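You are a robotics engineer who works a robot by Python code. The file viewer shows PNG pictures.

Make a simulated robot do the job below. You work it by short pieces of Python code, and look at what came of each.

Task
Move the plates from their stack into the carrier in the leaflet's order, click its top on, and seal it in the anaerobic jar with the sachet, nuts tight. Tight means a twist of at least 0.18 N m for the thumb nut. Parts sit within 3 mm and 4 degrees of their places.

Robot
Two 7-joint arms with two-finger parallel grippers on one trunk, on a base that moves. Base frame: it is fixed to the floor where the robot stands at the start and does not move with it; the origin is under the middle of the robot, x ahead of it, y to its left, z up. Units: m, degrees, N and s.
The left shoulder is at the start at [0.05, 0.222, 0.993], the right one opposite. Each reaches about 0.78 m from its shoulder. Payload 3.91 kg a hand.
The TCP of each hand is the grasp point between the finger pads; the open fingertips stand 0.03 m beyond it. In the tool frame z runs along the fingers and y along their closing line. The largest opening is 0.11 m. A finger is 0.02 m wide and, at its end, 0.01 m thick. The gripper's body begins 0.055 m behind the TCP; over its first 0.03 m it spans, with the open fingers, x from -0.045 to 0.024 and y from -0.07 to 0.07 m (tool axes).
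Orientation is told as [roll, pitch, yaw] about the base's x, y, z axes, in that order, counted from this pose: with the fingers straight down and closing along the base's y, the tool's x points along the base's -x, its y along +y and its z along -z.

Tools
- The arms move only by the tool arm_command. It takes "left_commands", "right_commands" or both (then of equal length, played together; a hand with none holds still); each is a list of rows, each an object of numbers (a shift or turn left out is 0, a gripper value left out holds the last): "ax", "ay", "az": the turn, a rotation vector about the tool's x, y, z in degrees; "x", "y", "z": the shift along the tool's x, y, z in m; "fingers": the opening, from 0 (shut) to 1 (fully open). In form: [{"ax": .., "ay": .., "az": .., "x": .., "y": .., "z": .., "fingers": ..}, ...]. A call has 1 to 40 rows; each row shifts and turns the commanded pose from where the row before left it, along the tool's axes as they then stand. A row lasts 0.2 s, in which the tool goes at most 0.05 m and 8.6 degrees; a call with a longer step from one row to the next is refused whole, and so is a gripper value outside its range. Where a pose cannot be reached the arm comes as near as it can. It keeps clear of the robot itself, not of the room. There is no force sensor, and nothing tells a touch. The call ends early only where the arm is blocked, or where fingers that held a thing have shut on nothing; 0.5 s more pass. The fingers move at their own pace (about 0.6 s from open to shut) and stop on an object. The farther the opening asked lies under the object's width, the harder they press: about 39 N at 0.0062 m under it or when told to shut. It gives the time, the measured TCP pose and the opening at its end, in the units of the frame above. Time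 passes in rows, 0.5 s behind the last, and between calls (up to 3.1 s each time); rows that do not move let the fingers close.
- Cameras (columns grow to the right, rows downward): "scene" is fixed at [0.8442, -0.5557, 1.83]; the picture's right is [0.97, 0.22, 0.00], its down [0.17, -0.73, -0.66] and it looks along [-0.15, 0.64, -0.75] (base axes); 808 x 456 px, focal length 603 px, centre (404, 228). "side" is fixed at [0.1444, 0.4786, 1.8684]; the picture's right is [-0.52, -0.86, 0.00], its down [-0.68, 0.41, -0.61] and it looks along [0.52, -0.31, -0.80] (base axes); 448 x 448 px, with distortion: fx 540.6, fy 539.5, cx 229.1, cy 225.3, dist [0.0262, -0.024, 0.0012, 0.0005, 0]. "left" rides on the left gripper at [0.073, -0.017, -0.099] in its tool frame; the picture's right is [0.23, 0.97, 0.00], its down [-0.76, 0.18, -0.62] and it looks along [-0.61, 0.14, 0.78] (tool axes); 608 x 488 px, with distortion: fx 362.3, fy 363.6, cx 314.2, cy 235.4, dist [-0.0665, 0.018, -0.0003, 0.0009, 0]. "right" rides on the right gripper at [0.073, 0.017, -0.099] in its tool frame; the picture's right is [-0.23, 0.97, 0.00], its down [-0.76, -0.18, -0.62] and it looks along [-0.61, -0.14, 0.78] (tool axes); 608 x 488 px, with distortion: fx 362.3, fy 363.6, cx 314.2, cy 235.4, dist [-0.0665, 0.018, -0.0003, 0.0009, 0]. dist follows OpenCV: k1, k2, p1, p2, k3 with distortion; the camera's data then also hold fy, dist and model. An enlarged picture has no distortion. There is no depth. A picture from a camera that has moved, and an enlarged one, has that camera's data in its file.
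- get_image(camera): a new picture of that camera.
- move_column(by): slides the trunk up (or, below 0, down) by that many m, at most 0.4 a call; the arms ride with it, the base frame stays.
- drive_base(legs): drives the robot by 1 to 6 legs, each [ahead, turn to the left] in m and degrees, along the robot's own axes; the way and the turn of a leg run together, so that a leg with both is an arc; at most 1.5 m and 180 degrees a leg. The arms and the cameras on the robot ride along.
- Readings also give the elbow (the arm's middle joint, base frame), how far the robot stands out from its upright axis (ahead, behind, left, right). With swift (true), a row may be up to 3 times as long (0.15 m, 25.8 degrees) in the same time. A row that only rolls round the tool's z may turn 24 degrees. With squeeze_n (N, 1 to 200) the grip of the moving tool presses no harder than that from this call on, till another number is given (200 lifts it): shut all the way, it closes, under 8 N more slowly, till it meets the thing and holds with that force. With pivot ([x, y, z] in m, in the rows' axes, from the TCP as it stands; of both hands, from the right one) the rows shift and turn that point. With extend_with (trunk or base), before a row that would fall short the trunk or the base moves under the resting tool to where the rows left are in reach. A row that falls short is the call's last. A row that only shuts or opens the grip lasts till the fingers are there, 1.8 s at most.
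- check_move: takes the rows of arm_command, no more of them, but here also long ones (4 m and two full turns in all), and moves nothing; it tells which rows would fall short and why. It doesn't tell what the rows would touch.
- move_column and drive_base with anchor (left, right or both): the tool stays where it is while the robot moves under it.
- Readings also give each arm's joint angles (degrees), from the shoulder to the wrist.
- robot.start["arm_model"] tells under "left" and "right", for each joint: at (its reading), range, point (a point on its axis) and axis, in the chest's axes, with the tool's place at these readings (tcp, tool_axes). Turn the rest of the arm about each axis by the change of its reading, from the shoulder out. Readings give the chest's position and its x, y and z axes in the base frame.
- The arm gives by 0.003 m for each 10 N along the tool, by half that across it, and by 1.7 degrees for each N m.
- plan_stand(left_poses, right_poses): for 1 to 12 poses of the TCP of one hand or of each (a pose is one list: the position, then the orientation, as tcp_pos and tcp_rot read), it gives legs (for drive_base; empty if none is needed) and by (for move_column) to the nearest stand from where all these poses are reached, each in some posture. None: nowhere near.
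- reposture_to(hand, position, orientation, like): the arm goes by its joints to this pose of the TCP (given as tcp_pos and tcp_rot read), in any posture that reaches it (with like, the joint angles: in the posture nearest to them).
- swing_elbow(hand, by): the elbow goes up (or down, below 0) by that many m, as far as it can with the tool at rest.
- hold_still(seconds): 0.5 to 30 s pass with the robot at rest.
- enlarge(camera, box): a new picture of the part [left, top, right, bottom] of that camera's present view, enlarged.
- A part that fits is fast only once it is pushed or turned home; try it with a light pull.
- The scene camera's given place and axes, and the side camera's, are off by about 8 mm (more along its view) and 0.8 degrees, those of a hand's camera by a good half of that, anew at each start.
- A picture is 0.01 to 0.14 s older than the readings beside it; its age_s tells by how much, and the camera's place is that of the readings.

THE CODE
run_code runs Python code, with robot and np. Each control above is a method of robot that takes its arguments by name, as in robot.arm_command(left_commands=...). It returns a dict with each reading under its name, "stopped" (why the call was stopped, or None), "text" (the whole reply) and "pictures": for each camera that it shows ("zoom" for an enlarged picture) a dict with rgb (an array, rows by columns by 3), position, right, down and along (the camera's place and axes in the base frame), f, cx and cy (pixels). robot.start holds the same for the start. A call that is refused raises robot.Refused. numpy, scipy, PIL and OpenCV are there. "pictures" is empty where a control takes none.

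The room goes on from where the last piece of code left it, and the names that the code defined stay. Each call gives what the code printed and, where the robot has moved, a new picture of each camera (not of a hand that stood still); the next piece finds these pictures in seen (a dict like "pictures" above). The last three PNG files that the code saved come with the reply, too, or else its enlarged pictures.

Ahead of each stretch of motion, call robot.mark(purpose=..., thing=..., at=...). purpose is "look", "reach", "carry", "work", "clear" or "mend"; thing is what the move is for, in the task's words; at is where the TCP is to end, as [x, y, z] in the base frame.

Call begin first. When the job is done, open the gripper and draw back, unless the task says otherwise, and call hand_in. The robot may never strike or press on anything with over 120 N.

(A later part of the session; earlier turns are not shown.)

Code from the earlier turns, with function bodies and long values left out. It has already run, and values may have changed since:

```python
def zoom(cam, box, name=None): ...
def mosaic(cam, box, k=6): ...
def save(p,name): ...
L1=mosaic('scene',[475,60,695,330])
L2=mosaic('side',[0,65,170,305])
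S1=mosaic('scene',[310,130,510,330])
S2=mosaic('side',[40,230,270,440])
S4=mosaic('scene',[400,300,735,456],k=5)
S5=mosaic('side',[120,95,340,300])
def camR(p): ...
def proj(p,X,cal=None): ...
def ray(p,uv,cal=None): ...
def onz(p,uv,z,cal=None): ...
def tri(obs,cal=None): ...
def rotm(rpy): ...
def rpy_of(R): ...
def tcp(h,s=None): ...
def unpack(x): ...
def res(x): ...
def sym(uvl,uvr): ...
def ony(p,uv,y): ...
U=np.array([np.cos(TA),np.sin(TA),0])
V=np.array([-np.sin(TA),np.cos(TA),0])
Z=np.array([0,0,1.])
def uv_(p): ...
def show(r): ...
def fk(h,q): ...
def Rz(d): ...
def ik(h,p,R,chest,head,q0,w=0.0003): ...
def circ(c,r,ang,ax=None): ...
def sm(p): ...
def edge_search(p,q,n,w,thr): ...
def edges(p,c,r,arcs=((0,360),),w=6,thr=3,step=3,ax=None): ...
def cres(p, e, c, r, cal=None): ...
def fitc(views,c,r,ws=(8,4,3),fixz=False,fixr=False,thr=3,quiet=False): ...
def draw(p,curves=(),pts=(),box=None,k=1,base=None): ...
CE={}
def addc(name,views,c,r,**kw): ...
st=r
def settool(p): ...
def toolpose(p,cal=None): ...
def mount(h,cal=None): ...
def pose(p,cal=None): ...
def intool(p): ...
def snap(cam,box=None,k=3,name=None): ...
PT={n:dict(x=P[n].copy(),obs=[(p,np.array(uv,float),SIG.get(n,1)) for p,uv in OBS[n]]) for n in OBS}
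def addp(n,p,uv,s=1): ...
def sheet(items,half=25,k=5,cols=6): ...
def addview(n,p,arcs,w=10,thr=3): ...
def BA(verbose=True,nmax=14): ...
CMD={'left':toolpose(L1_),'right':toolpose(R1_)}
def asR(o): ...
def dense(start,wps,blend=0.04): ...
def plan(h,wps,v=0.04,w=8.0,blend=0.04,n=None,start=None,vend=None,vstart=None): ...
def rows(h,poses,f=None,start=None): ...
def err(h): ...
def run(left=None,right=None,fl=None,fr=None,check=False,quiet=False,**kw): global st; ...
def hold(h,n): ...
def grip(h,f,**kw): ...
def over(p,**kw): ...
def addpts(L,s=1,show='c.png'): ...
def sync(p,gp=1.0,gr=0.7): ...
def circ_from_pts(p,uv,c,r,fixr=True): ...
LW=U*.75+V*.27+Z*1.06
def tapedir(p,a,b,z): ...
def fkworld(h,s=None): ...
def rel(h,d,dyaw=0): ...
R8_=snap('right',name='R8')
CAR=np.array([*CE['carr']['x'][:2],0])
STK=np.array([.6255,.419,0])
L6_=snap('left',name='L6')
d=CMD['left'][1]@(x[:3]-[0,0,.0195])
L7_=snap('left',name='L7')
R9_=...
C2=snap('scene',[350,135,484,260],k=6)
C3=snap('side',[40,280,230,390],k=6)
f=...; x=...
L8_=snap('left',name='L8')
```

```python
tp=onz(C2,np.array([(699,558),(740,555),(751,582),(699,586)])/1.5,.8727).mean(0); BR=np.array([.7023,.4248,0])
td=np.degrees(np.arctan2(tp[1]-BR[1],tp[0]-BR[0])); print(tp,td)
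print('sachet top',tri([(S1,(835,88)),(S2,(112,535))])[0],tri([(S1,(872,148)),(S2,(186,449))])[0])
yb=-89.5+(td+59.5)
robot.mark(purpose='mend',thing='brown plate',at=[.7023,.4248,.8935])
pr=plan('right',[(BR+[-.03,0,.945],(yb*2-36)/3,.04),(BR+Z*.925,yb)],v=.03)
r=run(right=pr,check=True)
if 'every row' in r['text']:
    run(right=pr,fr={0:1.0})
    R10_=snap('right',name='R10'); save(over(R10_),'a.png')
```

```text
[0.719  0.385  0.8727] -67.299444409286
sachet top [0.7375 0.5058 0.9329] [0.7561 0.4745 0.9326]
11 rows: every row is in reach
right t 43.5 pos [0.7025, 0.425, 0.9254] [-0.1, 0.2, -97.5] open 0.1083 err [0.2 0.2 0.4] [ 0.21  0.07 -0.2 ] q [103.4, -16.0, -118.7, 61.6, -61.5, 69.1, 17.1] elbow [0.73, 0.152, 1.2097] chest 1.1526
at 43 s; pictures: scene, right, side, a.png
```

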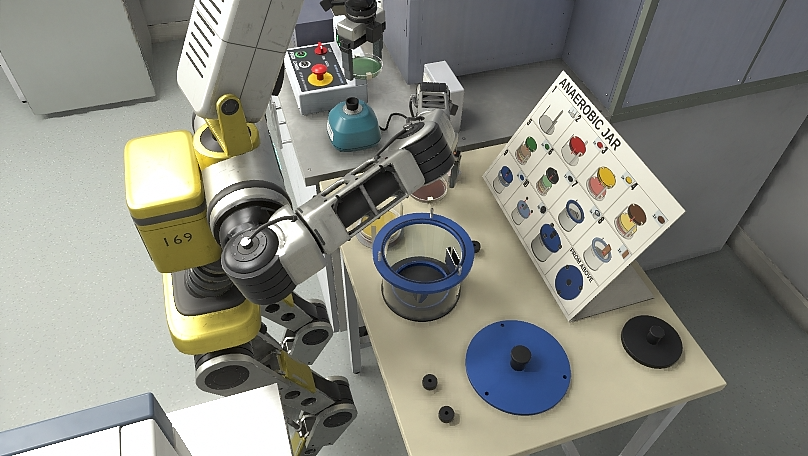

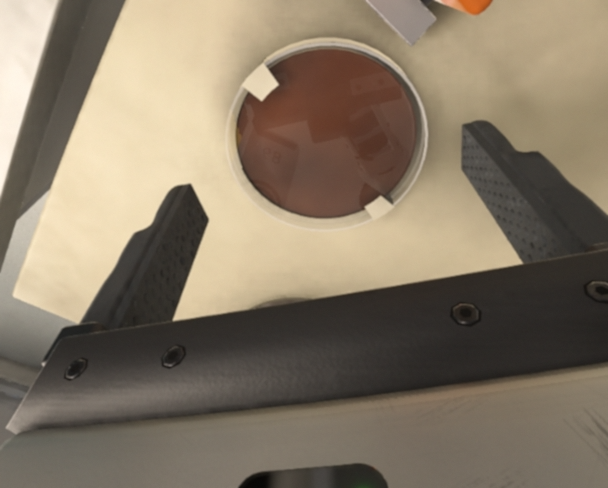

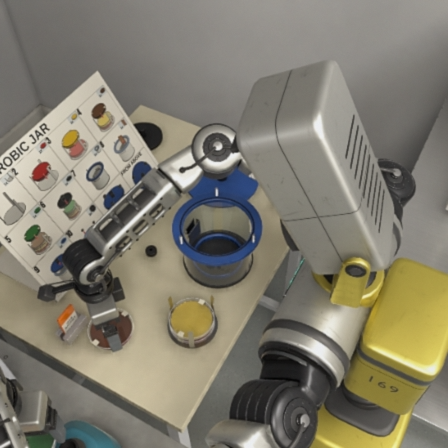

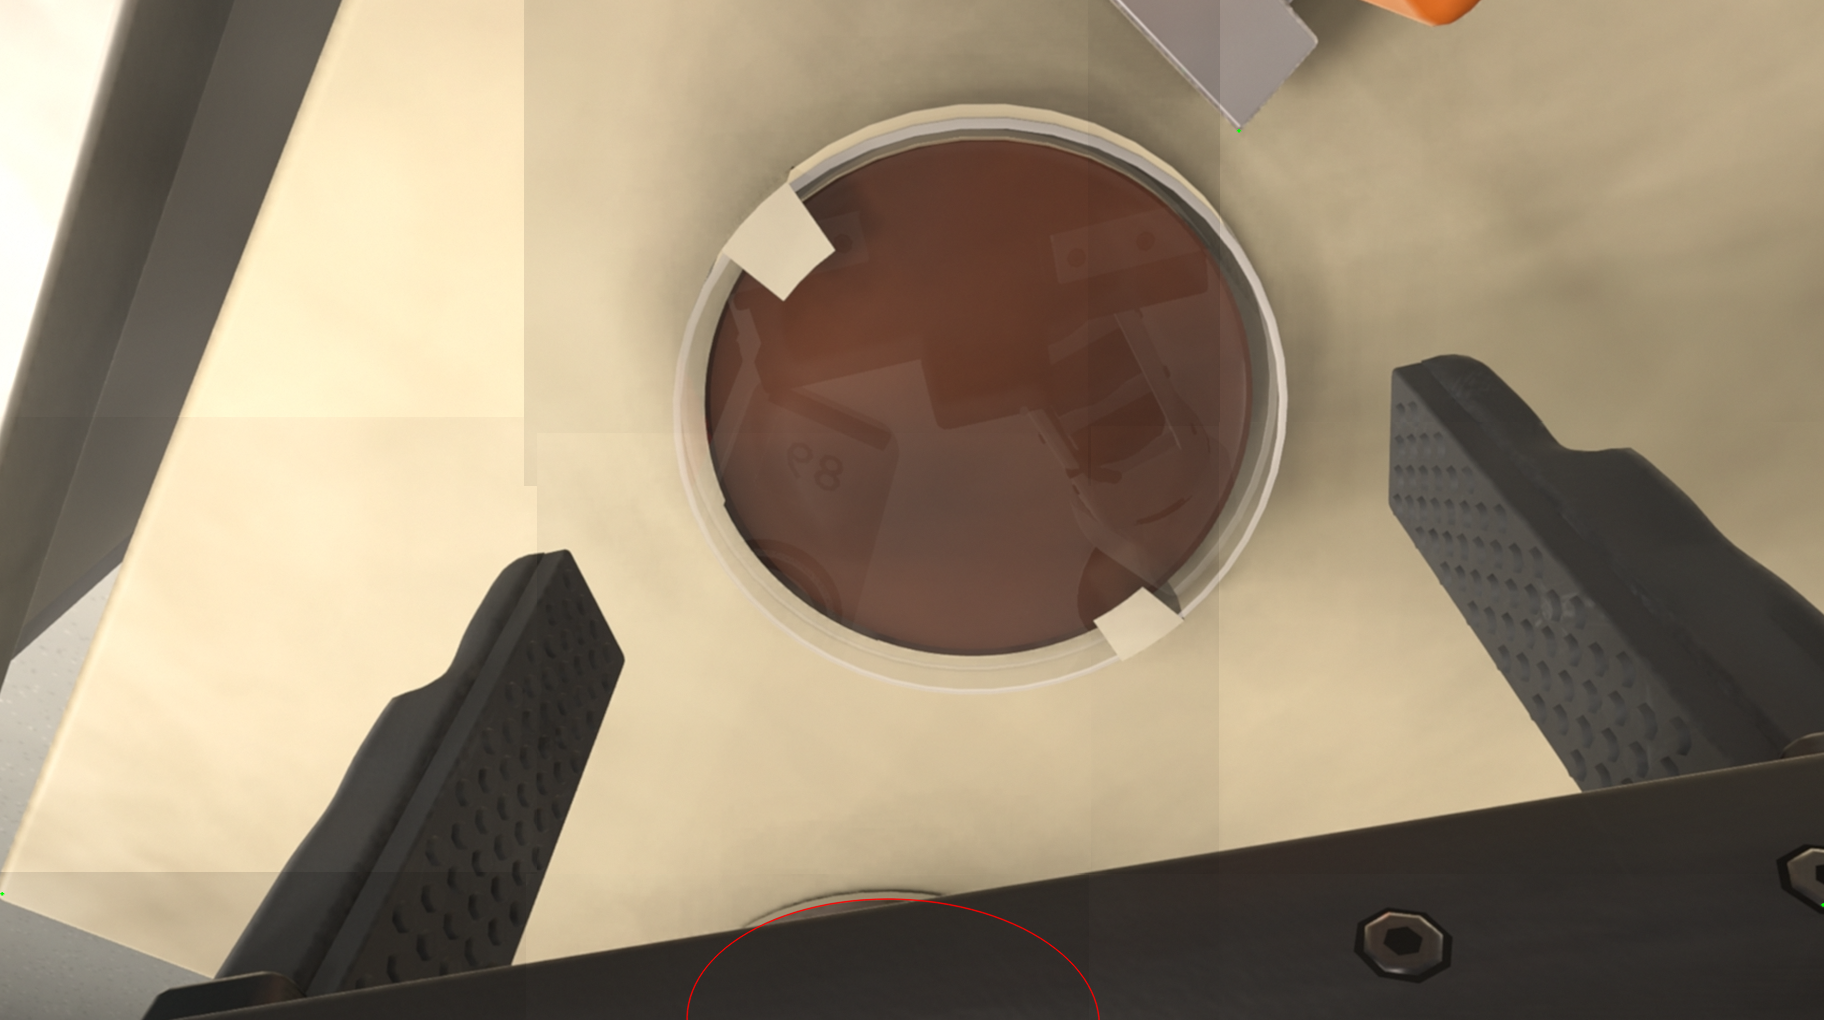

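```python
addp('hold1',R10_,(1240,127),2)
x,f=circ_from_pts(intool(R10_),[(673,410),(722,252),(789,183),(1288,400),(1184,618),(1122,661),(975,694),(985,117)],[0,0,.05],.0458); print(x,f)
d=CMD['right'][1]@(x[:3]-[0,0,.021]); print(d)
assert abs(d[0])<.004 and abs(d[1])<.004 and -.034<d[2]<-.028
run(right=plan('right',[rel('right',d*[.7,.7,1])],v=.016))
grip('right',0.7,squeeze_n=12)
if 0.088<st['right_opening']<0.094:
    robot.mark(purpose='carry',thing='brown plate',at=[.629,.276,.924])
    run(right=plan('right',[(BR+Z*.995,yb,.03),(CAR+Z*.995,-89.5,.02),(CAR+Z*.975,-89.5)],v=.03,vstart=.003))
    R11_=snap('right',name='R11'); save(over(R11_),'a.png')
```

```text
[-0.0007  0.0013  0.052   0.0458] [-0.8  1.   0.2 -0.3 -0.1  1.5 -0.9 -0.4  0. ]
[ 0.0012 -0.0008 -0.031 ]
right t 44.4 pos [0.7025, 0.4237, 0.8946] [-0.1, 0.2, -97.5] open 0.1083 err [-0.7 -0.5  0.6] [ 0.21  0.07 -0.2 ] q [98.3, -15.8, -118.4, 60.7, -66.5, 68.0, 18.1] elbow [0.7346, 0.1538, 1.1837] chest 1.1526
right t 46.0 pos [0.7023, 0.4238, 0.8944] [-0.1, 0.2, -97.5] open 0.0911 err [-0.9 -0.4  0.4] [ 0.21  0.07 -0.2 ] q [98.3, -15.8, -118.4, 60.7, -66.6, 68.0, 18.1] elbow [0.7346, 0.1538, 1.1837] chest 1.1526
right t 48.8 pos [0.6284, 0.2738, 0.9736] [-0.4, 0.2, -89.4] open 0.0911 err [-0.5 -2.1 -1.4] [0.2 0.4 0.1] q [118.6, 4.7, -112.0, 112.8, -68.4, 62.5, 37.5] elbow [0.7783, 0.0586, 1.2902] chest 1.152
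at 49 s; pictures: scene, right, side, a.png
```

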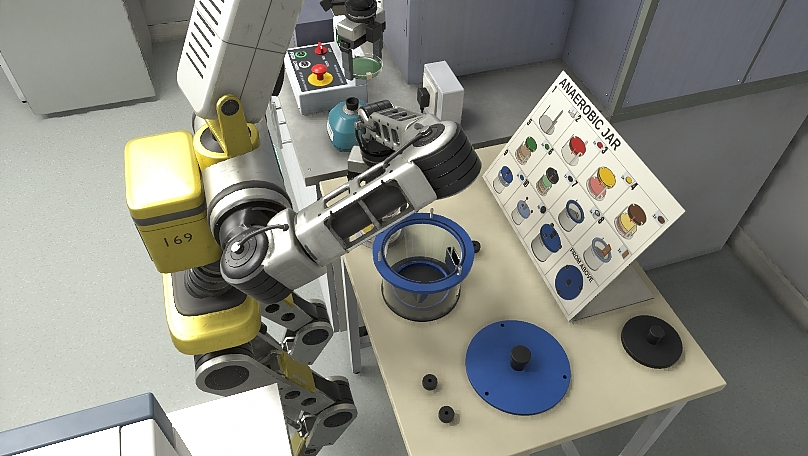

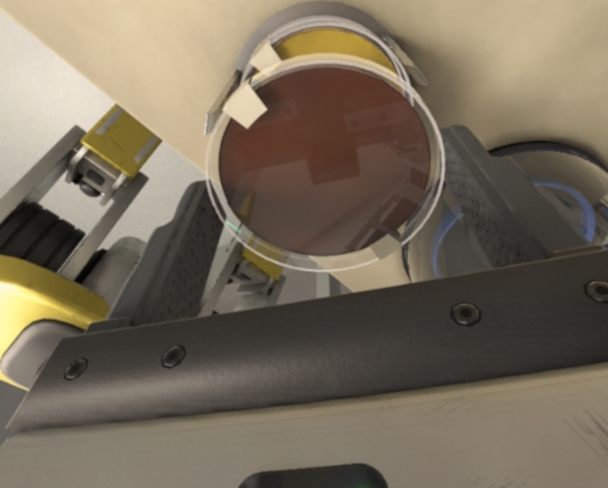

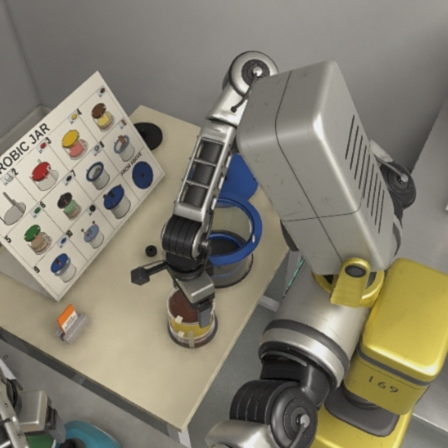

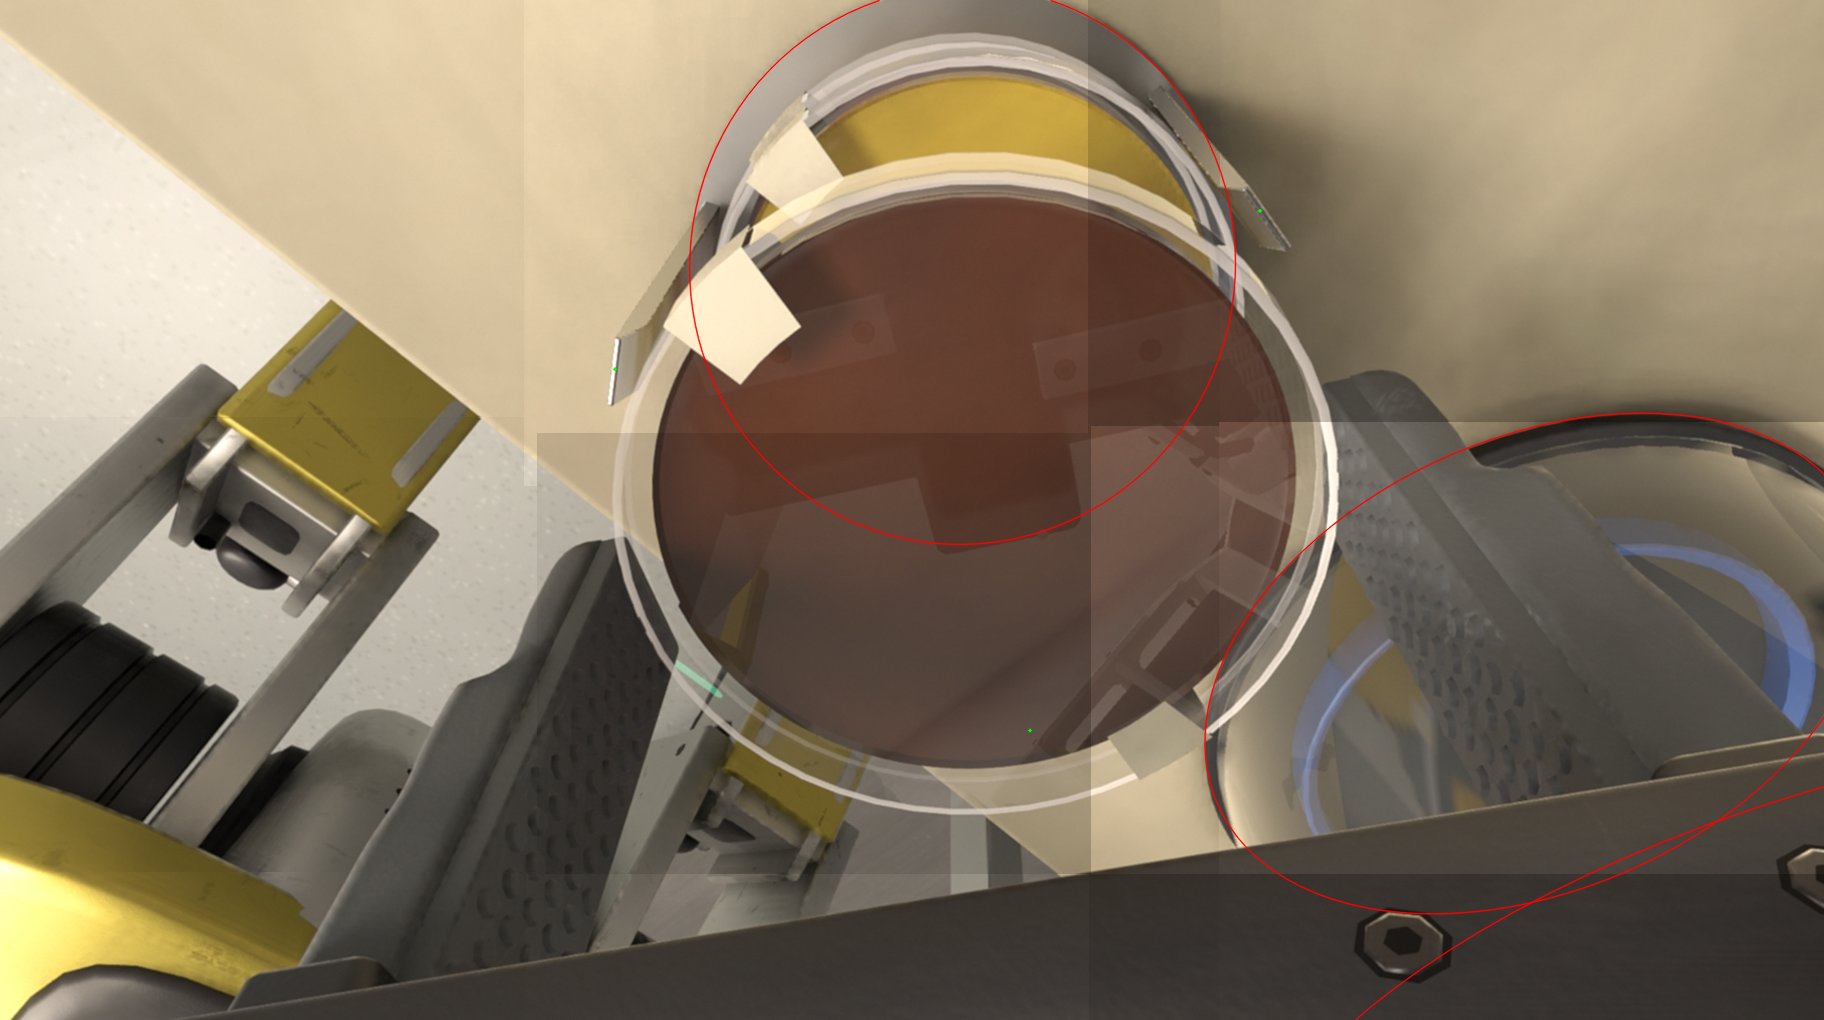

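```python
addpts([('postB',R11_,(614,371),2),('postC',R11_,(1266,216),2)],show=None)
addview('jarbase',R11_,[(60,95)],w=6); addview('carr',R11_,[(105,140)],w=6)
BA(False)
xB,f=circ_from_pts(intool(R11_),[(613,500),(663,327),(741,246),(985,170),(1339,490),(1214,733),(1138,778),(975,815),(760,756)],[0,0,.02],.0458); print(xB,f); xB=xB[:3]
a,R=toolpose(R11_); pw=a+R@xB; print(a,'off',(CE['carr']['x'][:3]-pw)*1000)
sync(R11_,gp=.6)
CAR=np.array([*CE['carr']['x'][:2],0]); off=asR(-89.5)@xB*[1,1,0]; zc=CE['carr']['x'][2]
run(right=plan('right',[(CAR-off+Z*.966,-89.5),(CAR-off+Z*(zc+.042+xB[2]-.0003),-89.5)],v=.014,vend=.002))
R12_=snap('right',name='R12'); save(over(R12_),'a.png')
addview('carr',R12_,[(45,135)],w=12);BA(False)
a,R=toolpose(R12_); pw=a+R@xB; print(a,'off',(CE['carr']['x'][:3]-pw)*1000)
```

```text
jarbase shift mm [-0.19 -0.21 -0.   -0.  ] 12 med 0.34
carr shift mm [-0.1  -0.05  0.    0.  ] 12 med 0.32
cost 190.9 it 2 bad [(('hold2', 'side', None), 2.1)] FG [0.0096 0.0555 0.03  ]
[ 0.0006 -0.0001  0.0209  0.0458] [-2.9  1.7  1.9 -1.2 -1.1  1.4  0.5  0.5 -0.4 -0. ]
[0.6295 0.2742 0.9729] off [ -0.3844   1.1795 -91.2972]
sync right [ 0.56 -1.7  -2.09] [0.21 0.38 0.15]
right t 50.1 pos [0.6275, 0.277, 0.9254] [0.2, -0.1, -89.4] open 0.0911 err [-1.5  1.5  2.1] [-0.1 -0.2  0.1] q [114.0, 1.0, -117.3, 111.8, -74.7, 58.0, 40.7] elbow [0.7751, 0.0781, 1.2667] chest 1.152
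carr shift mm [0.22 0.88 0.   0.  ] 30 med 0.3
cost 196.8 it 1 bad [(('hold2', 'side', None), 2.1)] FG [0.0096 0.0554 0.03  ]
[0.629  0.2763 0.9245] off [  0.0408  -0.7456 -43.0949]
at 50 s; pictures: scene, right, side, a.png
```

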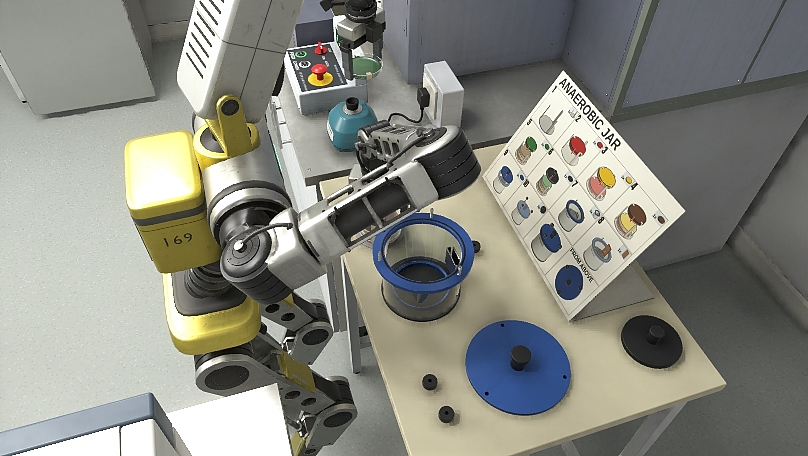

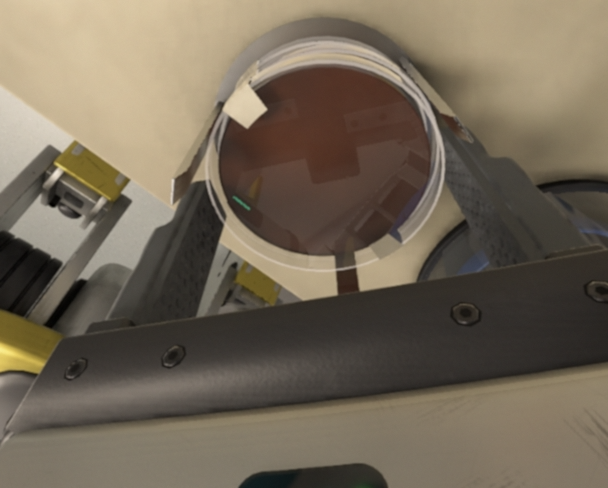

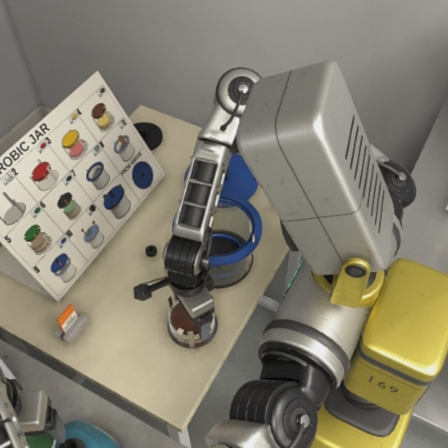

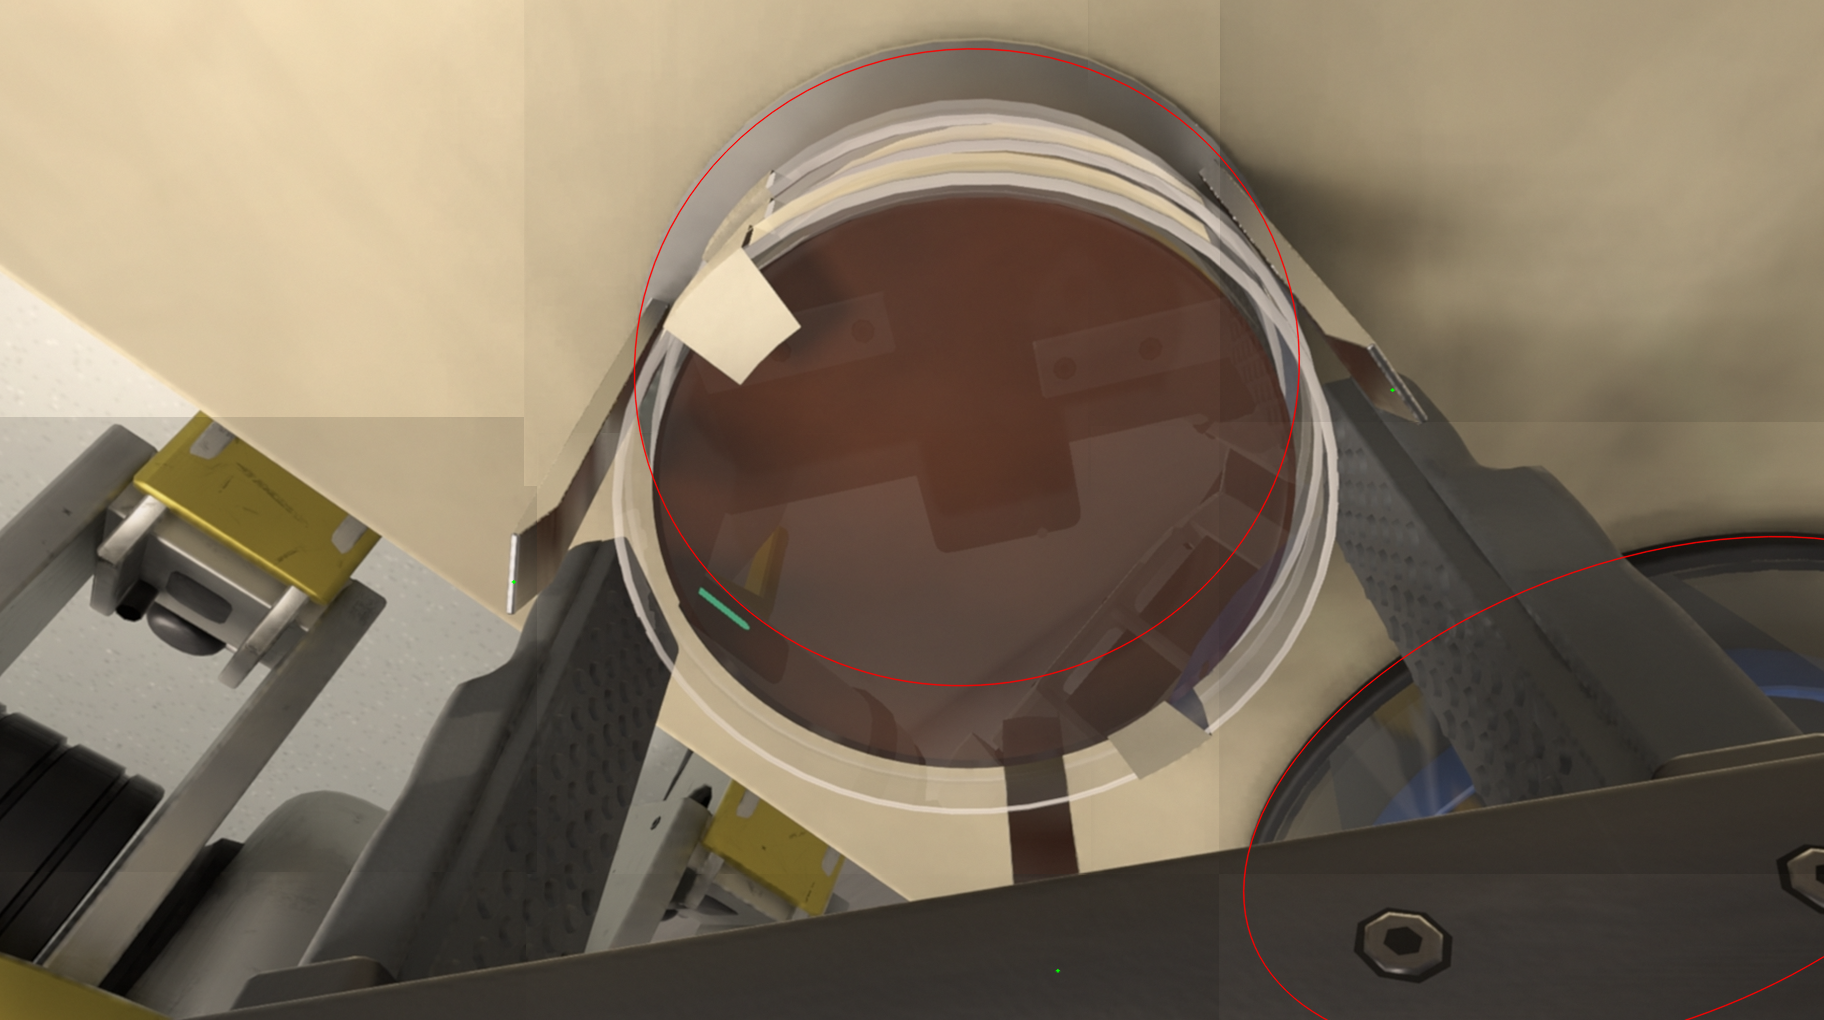

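```python
def boxpts(x,y,z,d=.006):
    g=np.stack(np.meshgrid(*[np.linspace(a,b,max(2,int((b-a)/d)+1)) for a,b in (x,y,z)]),-1).reshape(-1,3)
    m=np.zeros(len(g),bool)
    for k,(a,b) in enumerate((x,y,z)): m|=np.isclose(g[:,k],a)|np.isclose(g[:,k],b)
    return g[m]
def gmodel(h,op=.11,fingers=True):
    o=op/2; c=mount(h)[0]
    L=[boxpts((-.024,.024),(-max(.06,o+.018),max(.06,o+.018)),(-.11,-.055)),boxpts((-.047,-.024),(-.02,.02),(-.11,-.055)),boxpts((-.05,.05),(-.05,.05),(-.24,-.11),.01),boxpts((c[0]-.02,c[0]+.035),(c[1]-.022,c[1]+.022),(c[2]-.035,c[2]+.012))]
    if fingers: L+=[boxpts((-.01,.01),(o,o+.014),(-.055,.03),.004),boxpts((-.01,.01),(-o-.014,-o),(-.055,.03),.004)]
    return np.vstack(L)
def sdf(X):
    u=X@U;v=X@V;z=X[:,2]; J=CE['flange']['x']; out={}
    def comb(*ds):
        D=np.stack(ds,1); return np.linalg.norm(np.maximum(D,0),axis=1)+np.minimum(D.max(1),0)
    out['leaflet']=comb(-.412-v,v-.012,((z-.862)*.5-(u-.957)*.866),z-1.135)
    rr=np.linalg.norm(X[:,:2]-J[:2],axis=1)
    out['flange']=comb(rr-.094,.0715-rr,z-J[2],J[2]-.01-z)
    out['stud']=np.min([comb(np.linalg.norm(X[:,:2]-PT[s]['x'][:2],axis=1)-.003,z-1.002,.98-z) for s in('stud1','stud2','stud3')],0)
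    out['table']=z-.8585
    return {k:v.min() for k,v in out.items()}
def clear(h,poses,op=.11,fingers=True):
    G=gmodel(h,op,fingers); D=[sdf(p+G@R.T) for p,R in poses]
    print({k:round(float(min(d[k] for d in D))*1000) for k in D[0]})
print('leaflet corners',uv_(PT['leafR']['x']),uv_(tri([(L1,((685-475)*6,(211-60)*6)),(L2,(587,35))])[0]),uv_(onz(S4,(1230,2),.8585)))
tk=PT['topknob']['x']; print(tk,CE['top']['x'])
print('top knob',fitc([(S4,[(0,200)])],tk,.0125,fixz=True,ws=(6,4,3),thr=1)[0], 'stem',np.linalg.norm(np.diff(onz(S4,[(1234,185),(1300,205)],.869),axis=0)))
lk=PT['lidknob']['x']; print('lid knob',fitc([(S4,[(10,180)]),(S5,[(-110,50)])],lk,.017,ws=(6,4,3))[0],'stem',np.linalg.norm(np.diff(onz(S5,[(577,494),(642,494)],.866),axis=0)))
TOP=np.array([*CE['top']['x'][:2],.890]); RT=rotm([0,35,218]); RC=rotm([0,35,270.5])
gT=TOP-.015*RT[:,2]
pr=plan('right',[(CAR+Z*1.08,-89.5,.05),(U*.78+V*-.43+Z*1.08,[0,18,240],.1),(U*.94+V*-.53+Z*1.04,RT,.08),(gT-.045*RT[:,2],RT)],v=.045)
clear('right',pr+[(gT,RT)],.06); print(len(pr))
JC=np.array([*CE['flange']['x'][:2],0])
later=[(gT,RT),(gT-.05*RT[:,2],RT),(U*.9+V*-.52+Z*1.05,RT),(JC+Z*1.07,rotm([0,35,255])),(CAR+Z*1.05,RC),(CAR+Z*.955-.015*RC[:,2],RC),(CAR+Z*1.12-.015*RC[:,2],RC),(JC+Z*1.12-.015*RC[:,2],RC),(JC+Z*.96-.015*RC[:,2],RC)]
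clear('right',later[3:],.04)
run(right=pr[::2]+later,check=True)
```

```text
leaflet corners [ 0.9605 -0.4123] [ 1.1096 -0.4119] [ 1.1328 -0.4124]
[1.189  0.1228 0.8958] [1.1888 0.1225 0.8684 0.054 ]
c [1.1894 0.1231 0.8958] r 0.01302 n [66] med 0.17
top knob [1.1894 0.1231 0.8958 0.013 ] stem 0.023904116069421676
c [0.9491 0.017  0.9014] r 0.01773 n [57, 54] med 0.25
lid knob [0.9491 0.017  0.9014 0.0177] stem 0.027262484784189
{'leaflet': 29, 'flange': 27, 'stud': 49, 'table': 13}
23
{'leaflet': 221, 'flange': 11, 'stud': 15, 'table': 78}
21 rows: every row is in reach
at 50 s; pictures: scene, side
```

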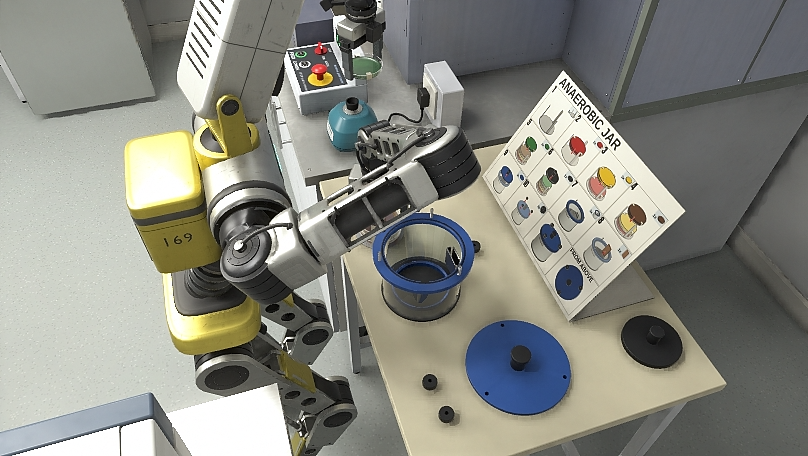

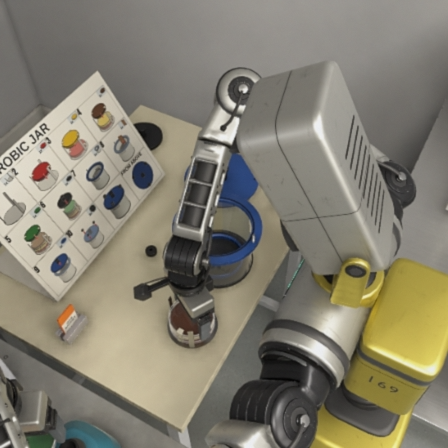

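```python
robot.mark(purpose='clear',thing='brown plate',at=[.629,.276,1.05])
run(right=[rel('right',[0,-.0004,-.0007])]*3,fr={0:0.96})
robot.mark(purpose='carry',thing='green plate (the right hand reaches for the carrier top)',at=[.629,.276,.935])
pr=plan('right',[(CAR+Z*1.08,-89.5,.05),(U*.78+V*-.43+Z*1.08,[0,18,240],.1),(U*.94+V*-.53+Z*1.04,RT,.08),(gT-.045*RT[:,2],RT)],v=.045)
pl=hold('left',7)+plan('left',[(CAR+Z*1.03,-29.5,.05),(CAR+Z*.975,-29.5)])
print(len(pl),len(pr),min(np.linalg.norm(pr[min(i,len(pr)-1)][0][:2]-pl[i][0][:2]) for i in range(len(pl))))
run(left=pl,right=pr,fr={12:.55})
L9_=snap('left',name='L9'); save(over(L9_),'a.png')
R13_=snap('right',name='R13'); save(over(R13_),'b.png')
```

```text
right t 51.1 pos [0.6283, 0.2755, 0.9244] [0.2, -0.1, -89.4] open 0.1051 err [-0.7  0.4  1.8] [-0.1 -0.2  0.1] q [113.9, 1.2, -117.5, 112.1, -75.0, 57.7, 40.9] elbow [0.7751, 0.0772, 1.2625] chest 1.1519
21 23 0.3581179426781325
left t 56.2 pos [0.6299, 0.276, 0.9744] [0.3, 0.0, -29.4] open 0.0912 err [ 1.  -0.  -0.6] [ 0.26 -0.15  0.1 ] q [118.5, 18.0, -113.6, 123.1, 106.6, -64.7, 35.4] elbow [0.502, 0.5019, 1.286] chest 1.1522
right t 56.2 pos [1.1618, 0.1008, 0.9414] [0.1, 35.0, -142.0] open 0.0663 err [ 0.2 -0.5  2.3] [-0.06 -0.05 -0.06] q [95.1, 43.0, -115.3, 52.2, -72.7, 40.4, -1.3] elbow [0.8393, -0.1173, 1.1644] chest 1.1522
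at 56 s; pictures: scene, right, left, side, a.png, b.png
```

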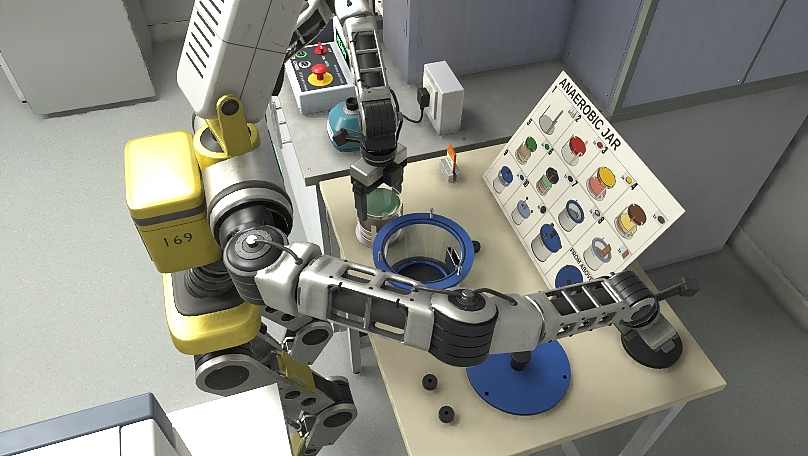

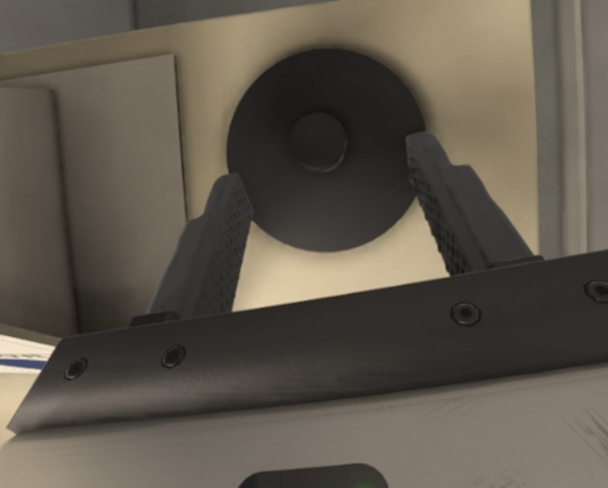

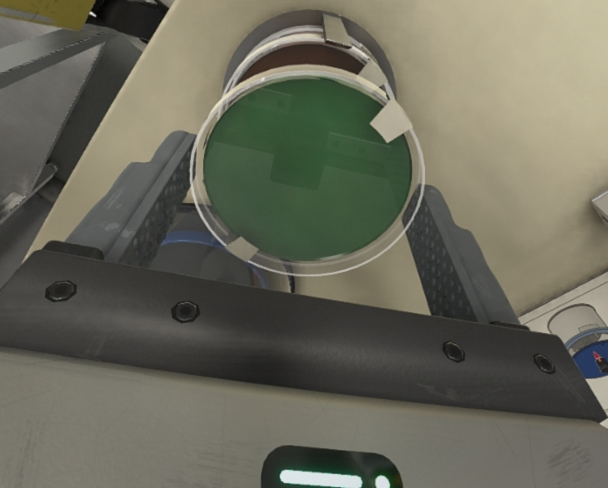

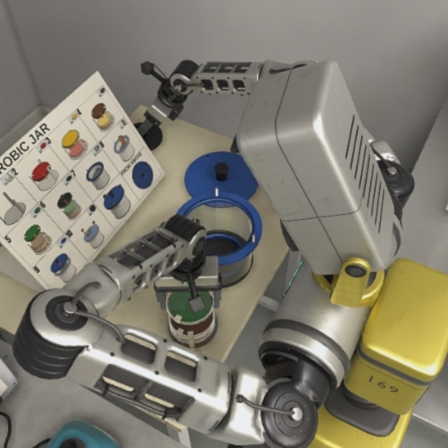

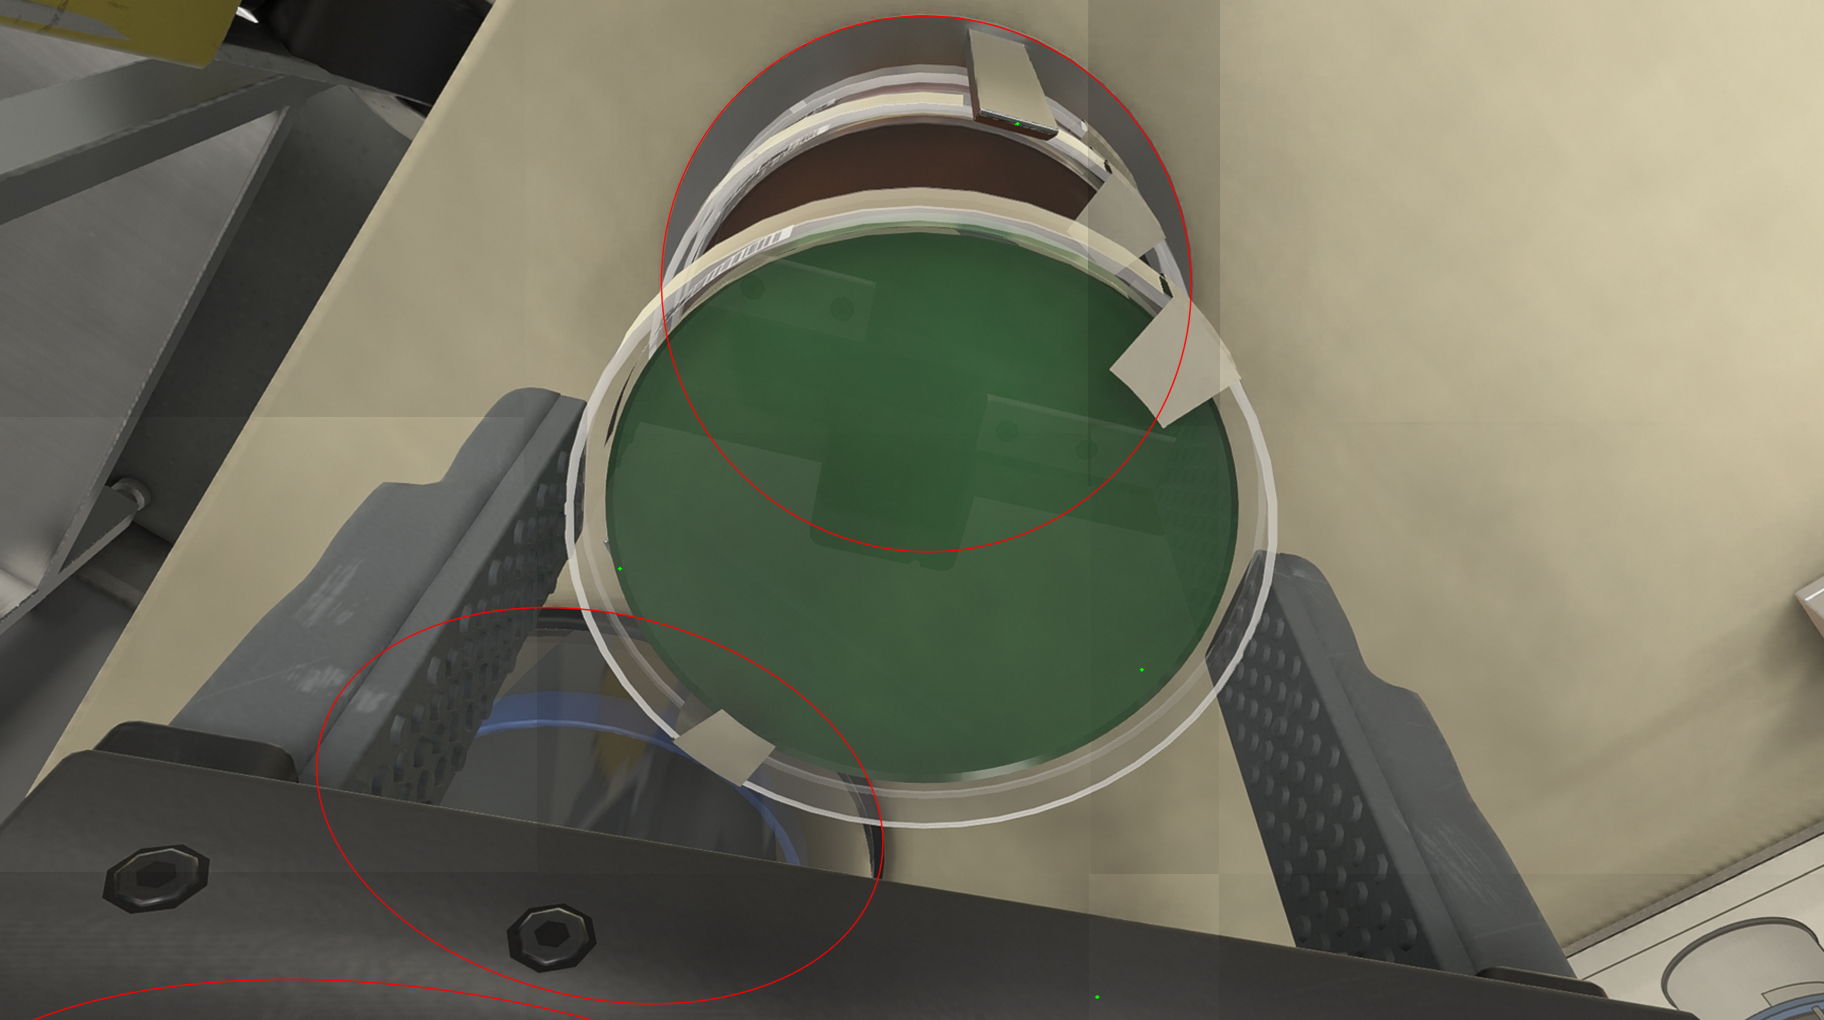

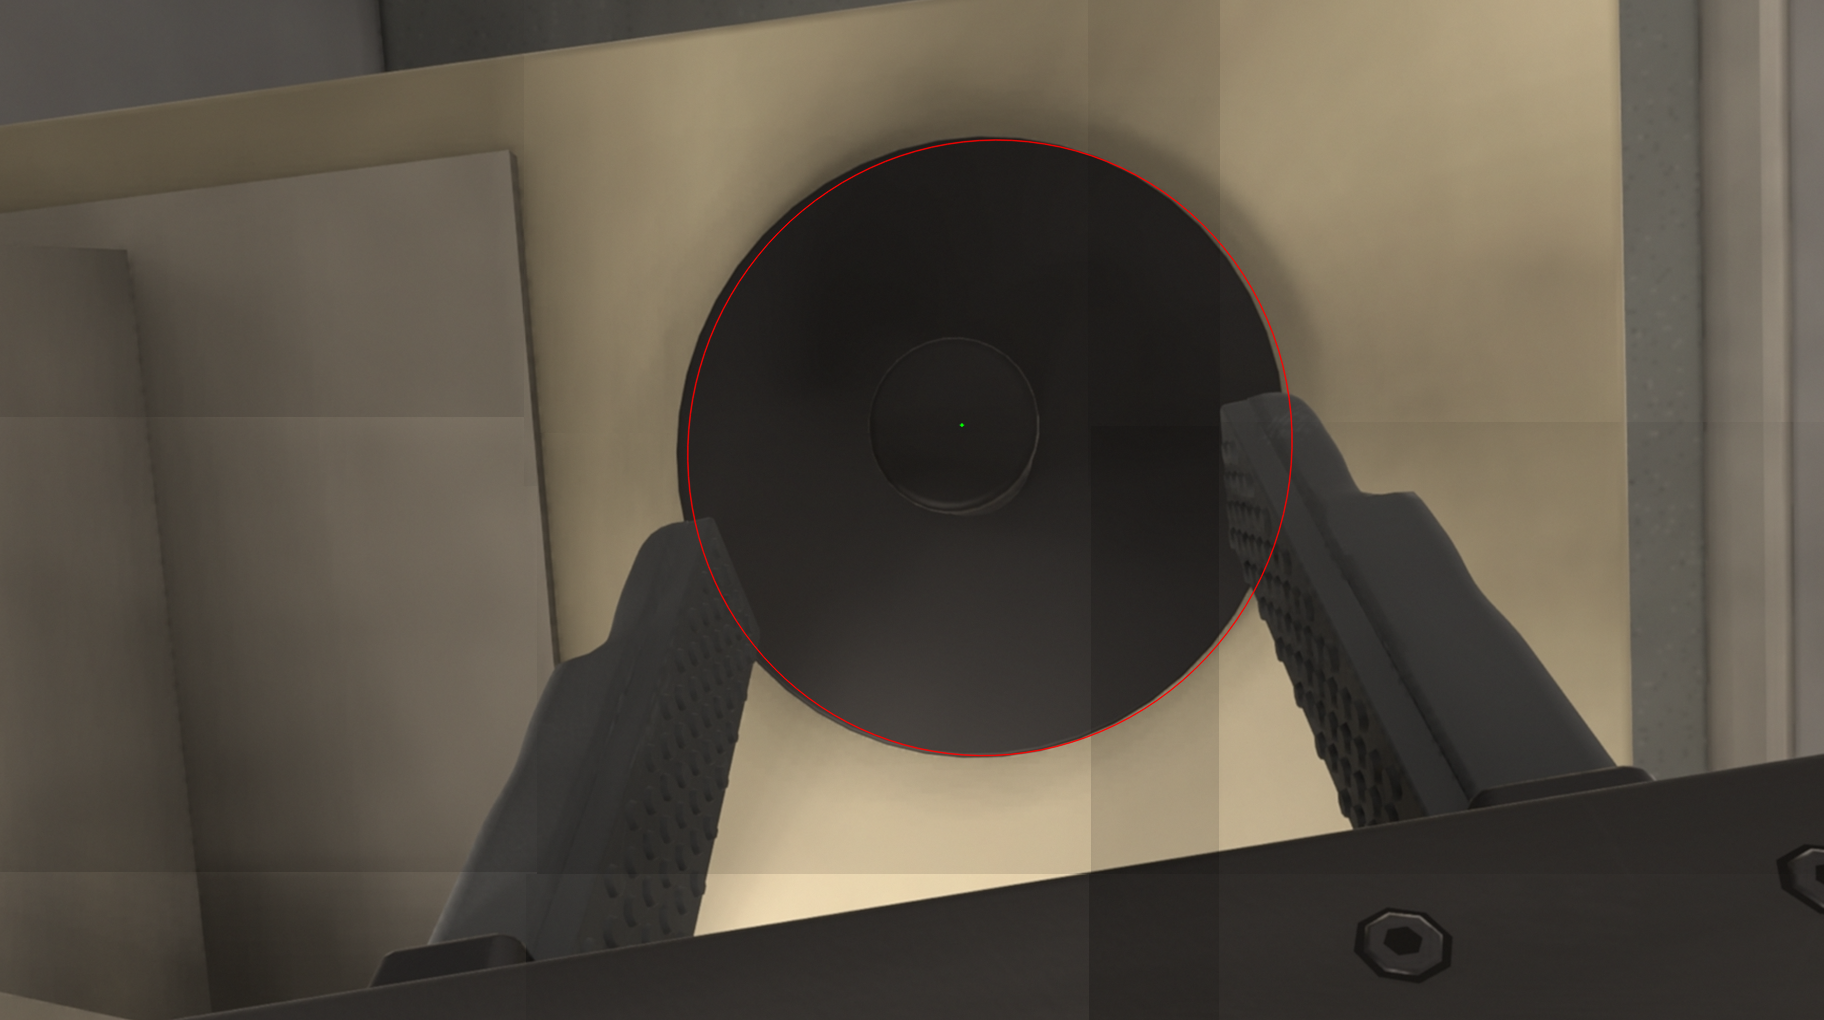

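```python
addview('top',R13_,[(-30,130),(175,290)],w=14); addp('topknob',R13_,(953.5,422),2)
addview('carr',L9_,[(70,135),(170,230)],w=8); addp('postB',L9_,(1017,122),3)
BA()
xG,f=circ_from_pts(intool(L9_),[(565,510),(672,739),(743,785),(920,829),(1277,520),(1241,377),(1173,295),(1200,722)],[0,0,.018],.0458); print(xG,f); xG=xG[:3]
a,R=toolpose(L9_); print(a,'off',(CE['carr']['x'][:3]-a-R@xG)*1000)
sync(L9_,gp=.7); sync(R13_,gp=.7)
CAR=np.array([*CE['carr']['x'][:2],0]); off=asR(-29.5)@xG*[1,1,0]; zc=CE['carr']['x'][2]
TOP=CE['top']['x'][:3]+Z*.0225; gT=TOP-.015*RT[:,2]; print(gT)
pl=plan('left',[(CAR-off+Z*.964,-29.5),(CAR-off+Z*(zc+.056+xG[2]-.0005),-29.5)],v=.012,vend=.002)
run(left=pl,right=plan('right',[(gT,RT)],v=.014,n=len(pl)))
L10_=snap('left',name='L10'); save(over(L10_,k=.6),'a.png')
addview('carr',L10_,[(95,135),(170,210)],w=10);BA(False)
a,R=toolpose(L10_); print(a,'off',(CE['carr']['x'][:3]-a-R@xG)*1000)
R14_=snap('right',name='R14'); save(over(R14_,k=.6),'b.png')
y,E=fitc([(R14_,[(-30,130),(205,260)])],CE['top']['x'][:3],CE['top']['x'][3],ws=(14,4,3),fixr=True)
a,R=toolpose(R14_); print('knob point in tool',R.T@(y[:3]+Z*.0225-a), 'world off',(y[:3]+Z*.0225-a-.015*R[:,2])*1000)
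```

```text
top shift mm [-0.79  1.18  1.86  0.  ] 90 med 0.24
carr shift mm [0.05 0.28 0.   0.  ] 39 med 0.24
cost 208.5 it 2 bad [(('hold2', 'side', None), 2.1)] FG [0.0096 0.0555 0.0299]
scene [ 0.75 -2.49 -4.91] [ 0.43  1.25 -0.29] sd [1.28 1.2  0.89] [0.05 0.06 0.04]
side [0.24 0.56 0.13] [ 0.39 -0.06  0.06] sd [1.17 1.07 0.95] [0.05 0.06 0.04]
left [ 2.45  0.89 -3.93] [-0.13  0.21 -0.37] sd [0.23 0.28 0.51] [0.07 0.06 0.06]
right [-4.76  2.07  0.77] [-0.21  0.24  0.23] sd [0.19 0.25 0.49] [0.05 0.05 0.05]
('right', 48.8) [-0.02  0.27 -0.22] [-0.   -0.01  0.02] sd [0.26 0.23 0.35] [0.06 0.06 0.05]
('right', 50.1) [-0.21 -0.68  0.04] [-0.01  0.   -0.  ] sd [0.24 0.22 0.46] [0.06 0.06 0.06]
('left', 56.2) [ 0.05 -0.15  0.04] [-0.01  0.   -0.01] sd [0.22 0.21 0.41] [0.06 0.06 0.06]
('right', 56.2) [ 0.23 -0.33 -0.58] [-0.02 -0.   -0.  ] sd [0.41 0.41 0.42] [0.06 0.06 0.06]
lid [0.9489 0.0177 0.8658 0.0938] [0.38 0.33 0.66 0.2 ]
flange [0.745  0.1475 0.9796 0.094 ] [0.25 0.21 0.53 0.13]
carr [0.629  0.2762 0.861  0.0522] [0.2  0.19 0.49 0.08]
top [1.1882 0.1234 0.8692 0.0541] [0.46 0.42 0.83 0.23]
jarbase [0.7452 0.1473 0.8587 0.0782] [0.25 0.22 0.6  0.16]
[0.0007 0.0003 0.0182 0.0458] [-0.8  0.8 -0.5 -0.3 -4.   0.4  1.7  2.9 -0. ]
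[0.6293 0.2757 0.9748] off [  0.0743  -0.1582 -95.6439]
sync left [ 0.42 -0.36 -0.19] [ 0.23 -0.04  0.08]
sync right [ 0.39 -0.67  1.76] [-0.16 -0.06 -0.05]
[1.1815 0.1181 0.904 ]
left t 57.7 pos [0.6295, 0.2758, 0.9353] [-0.1, -0.4, -29.5] open 0.0912 err [0.1 0.2 0.6] [-0.28 -0.3  -0.  ] q [114.0, 16.5, -117.7, 123.1, 99.7, -60.8, 38.3] elbow [0.5123, 0.5073, 1.2623] chest 1.1523
right t 57.7 pos [1.1804, 0.1164, 0.9054] [0.1, 35.0, -141.9] open 0.0602 err [-1.1 -1.7  1.4] [-0.06 -0.05  0.04] q [86.5, 34.4, -109.9, 35.4, -66.9, 40.5, -11.5] elbow [0.8397, -0.0732, 1.1298] chest 1.1523
carr shift mm [ 0.5  -0.11 -0.   -0.  ] 28 med 0.28
cost 210.4 it 1 bad [(('hold2', 'side', None), 2.1)] FG [0.0096 0.0555 0.0299]
[0.629  0.2759 0.9355] off [  0.2994  -0.2752 -56.3045]
c [1.1891 0.1234 0.869 ] r 0.05409 n [54] med 0.24
knob point in tool [ 0.0003 -0.0003  0.0168] world off [ 0.7821  1.0458 -1.2951]
at 58 s; pictures: scene, right, left, side, a.png, b.png
```

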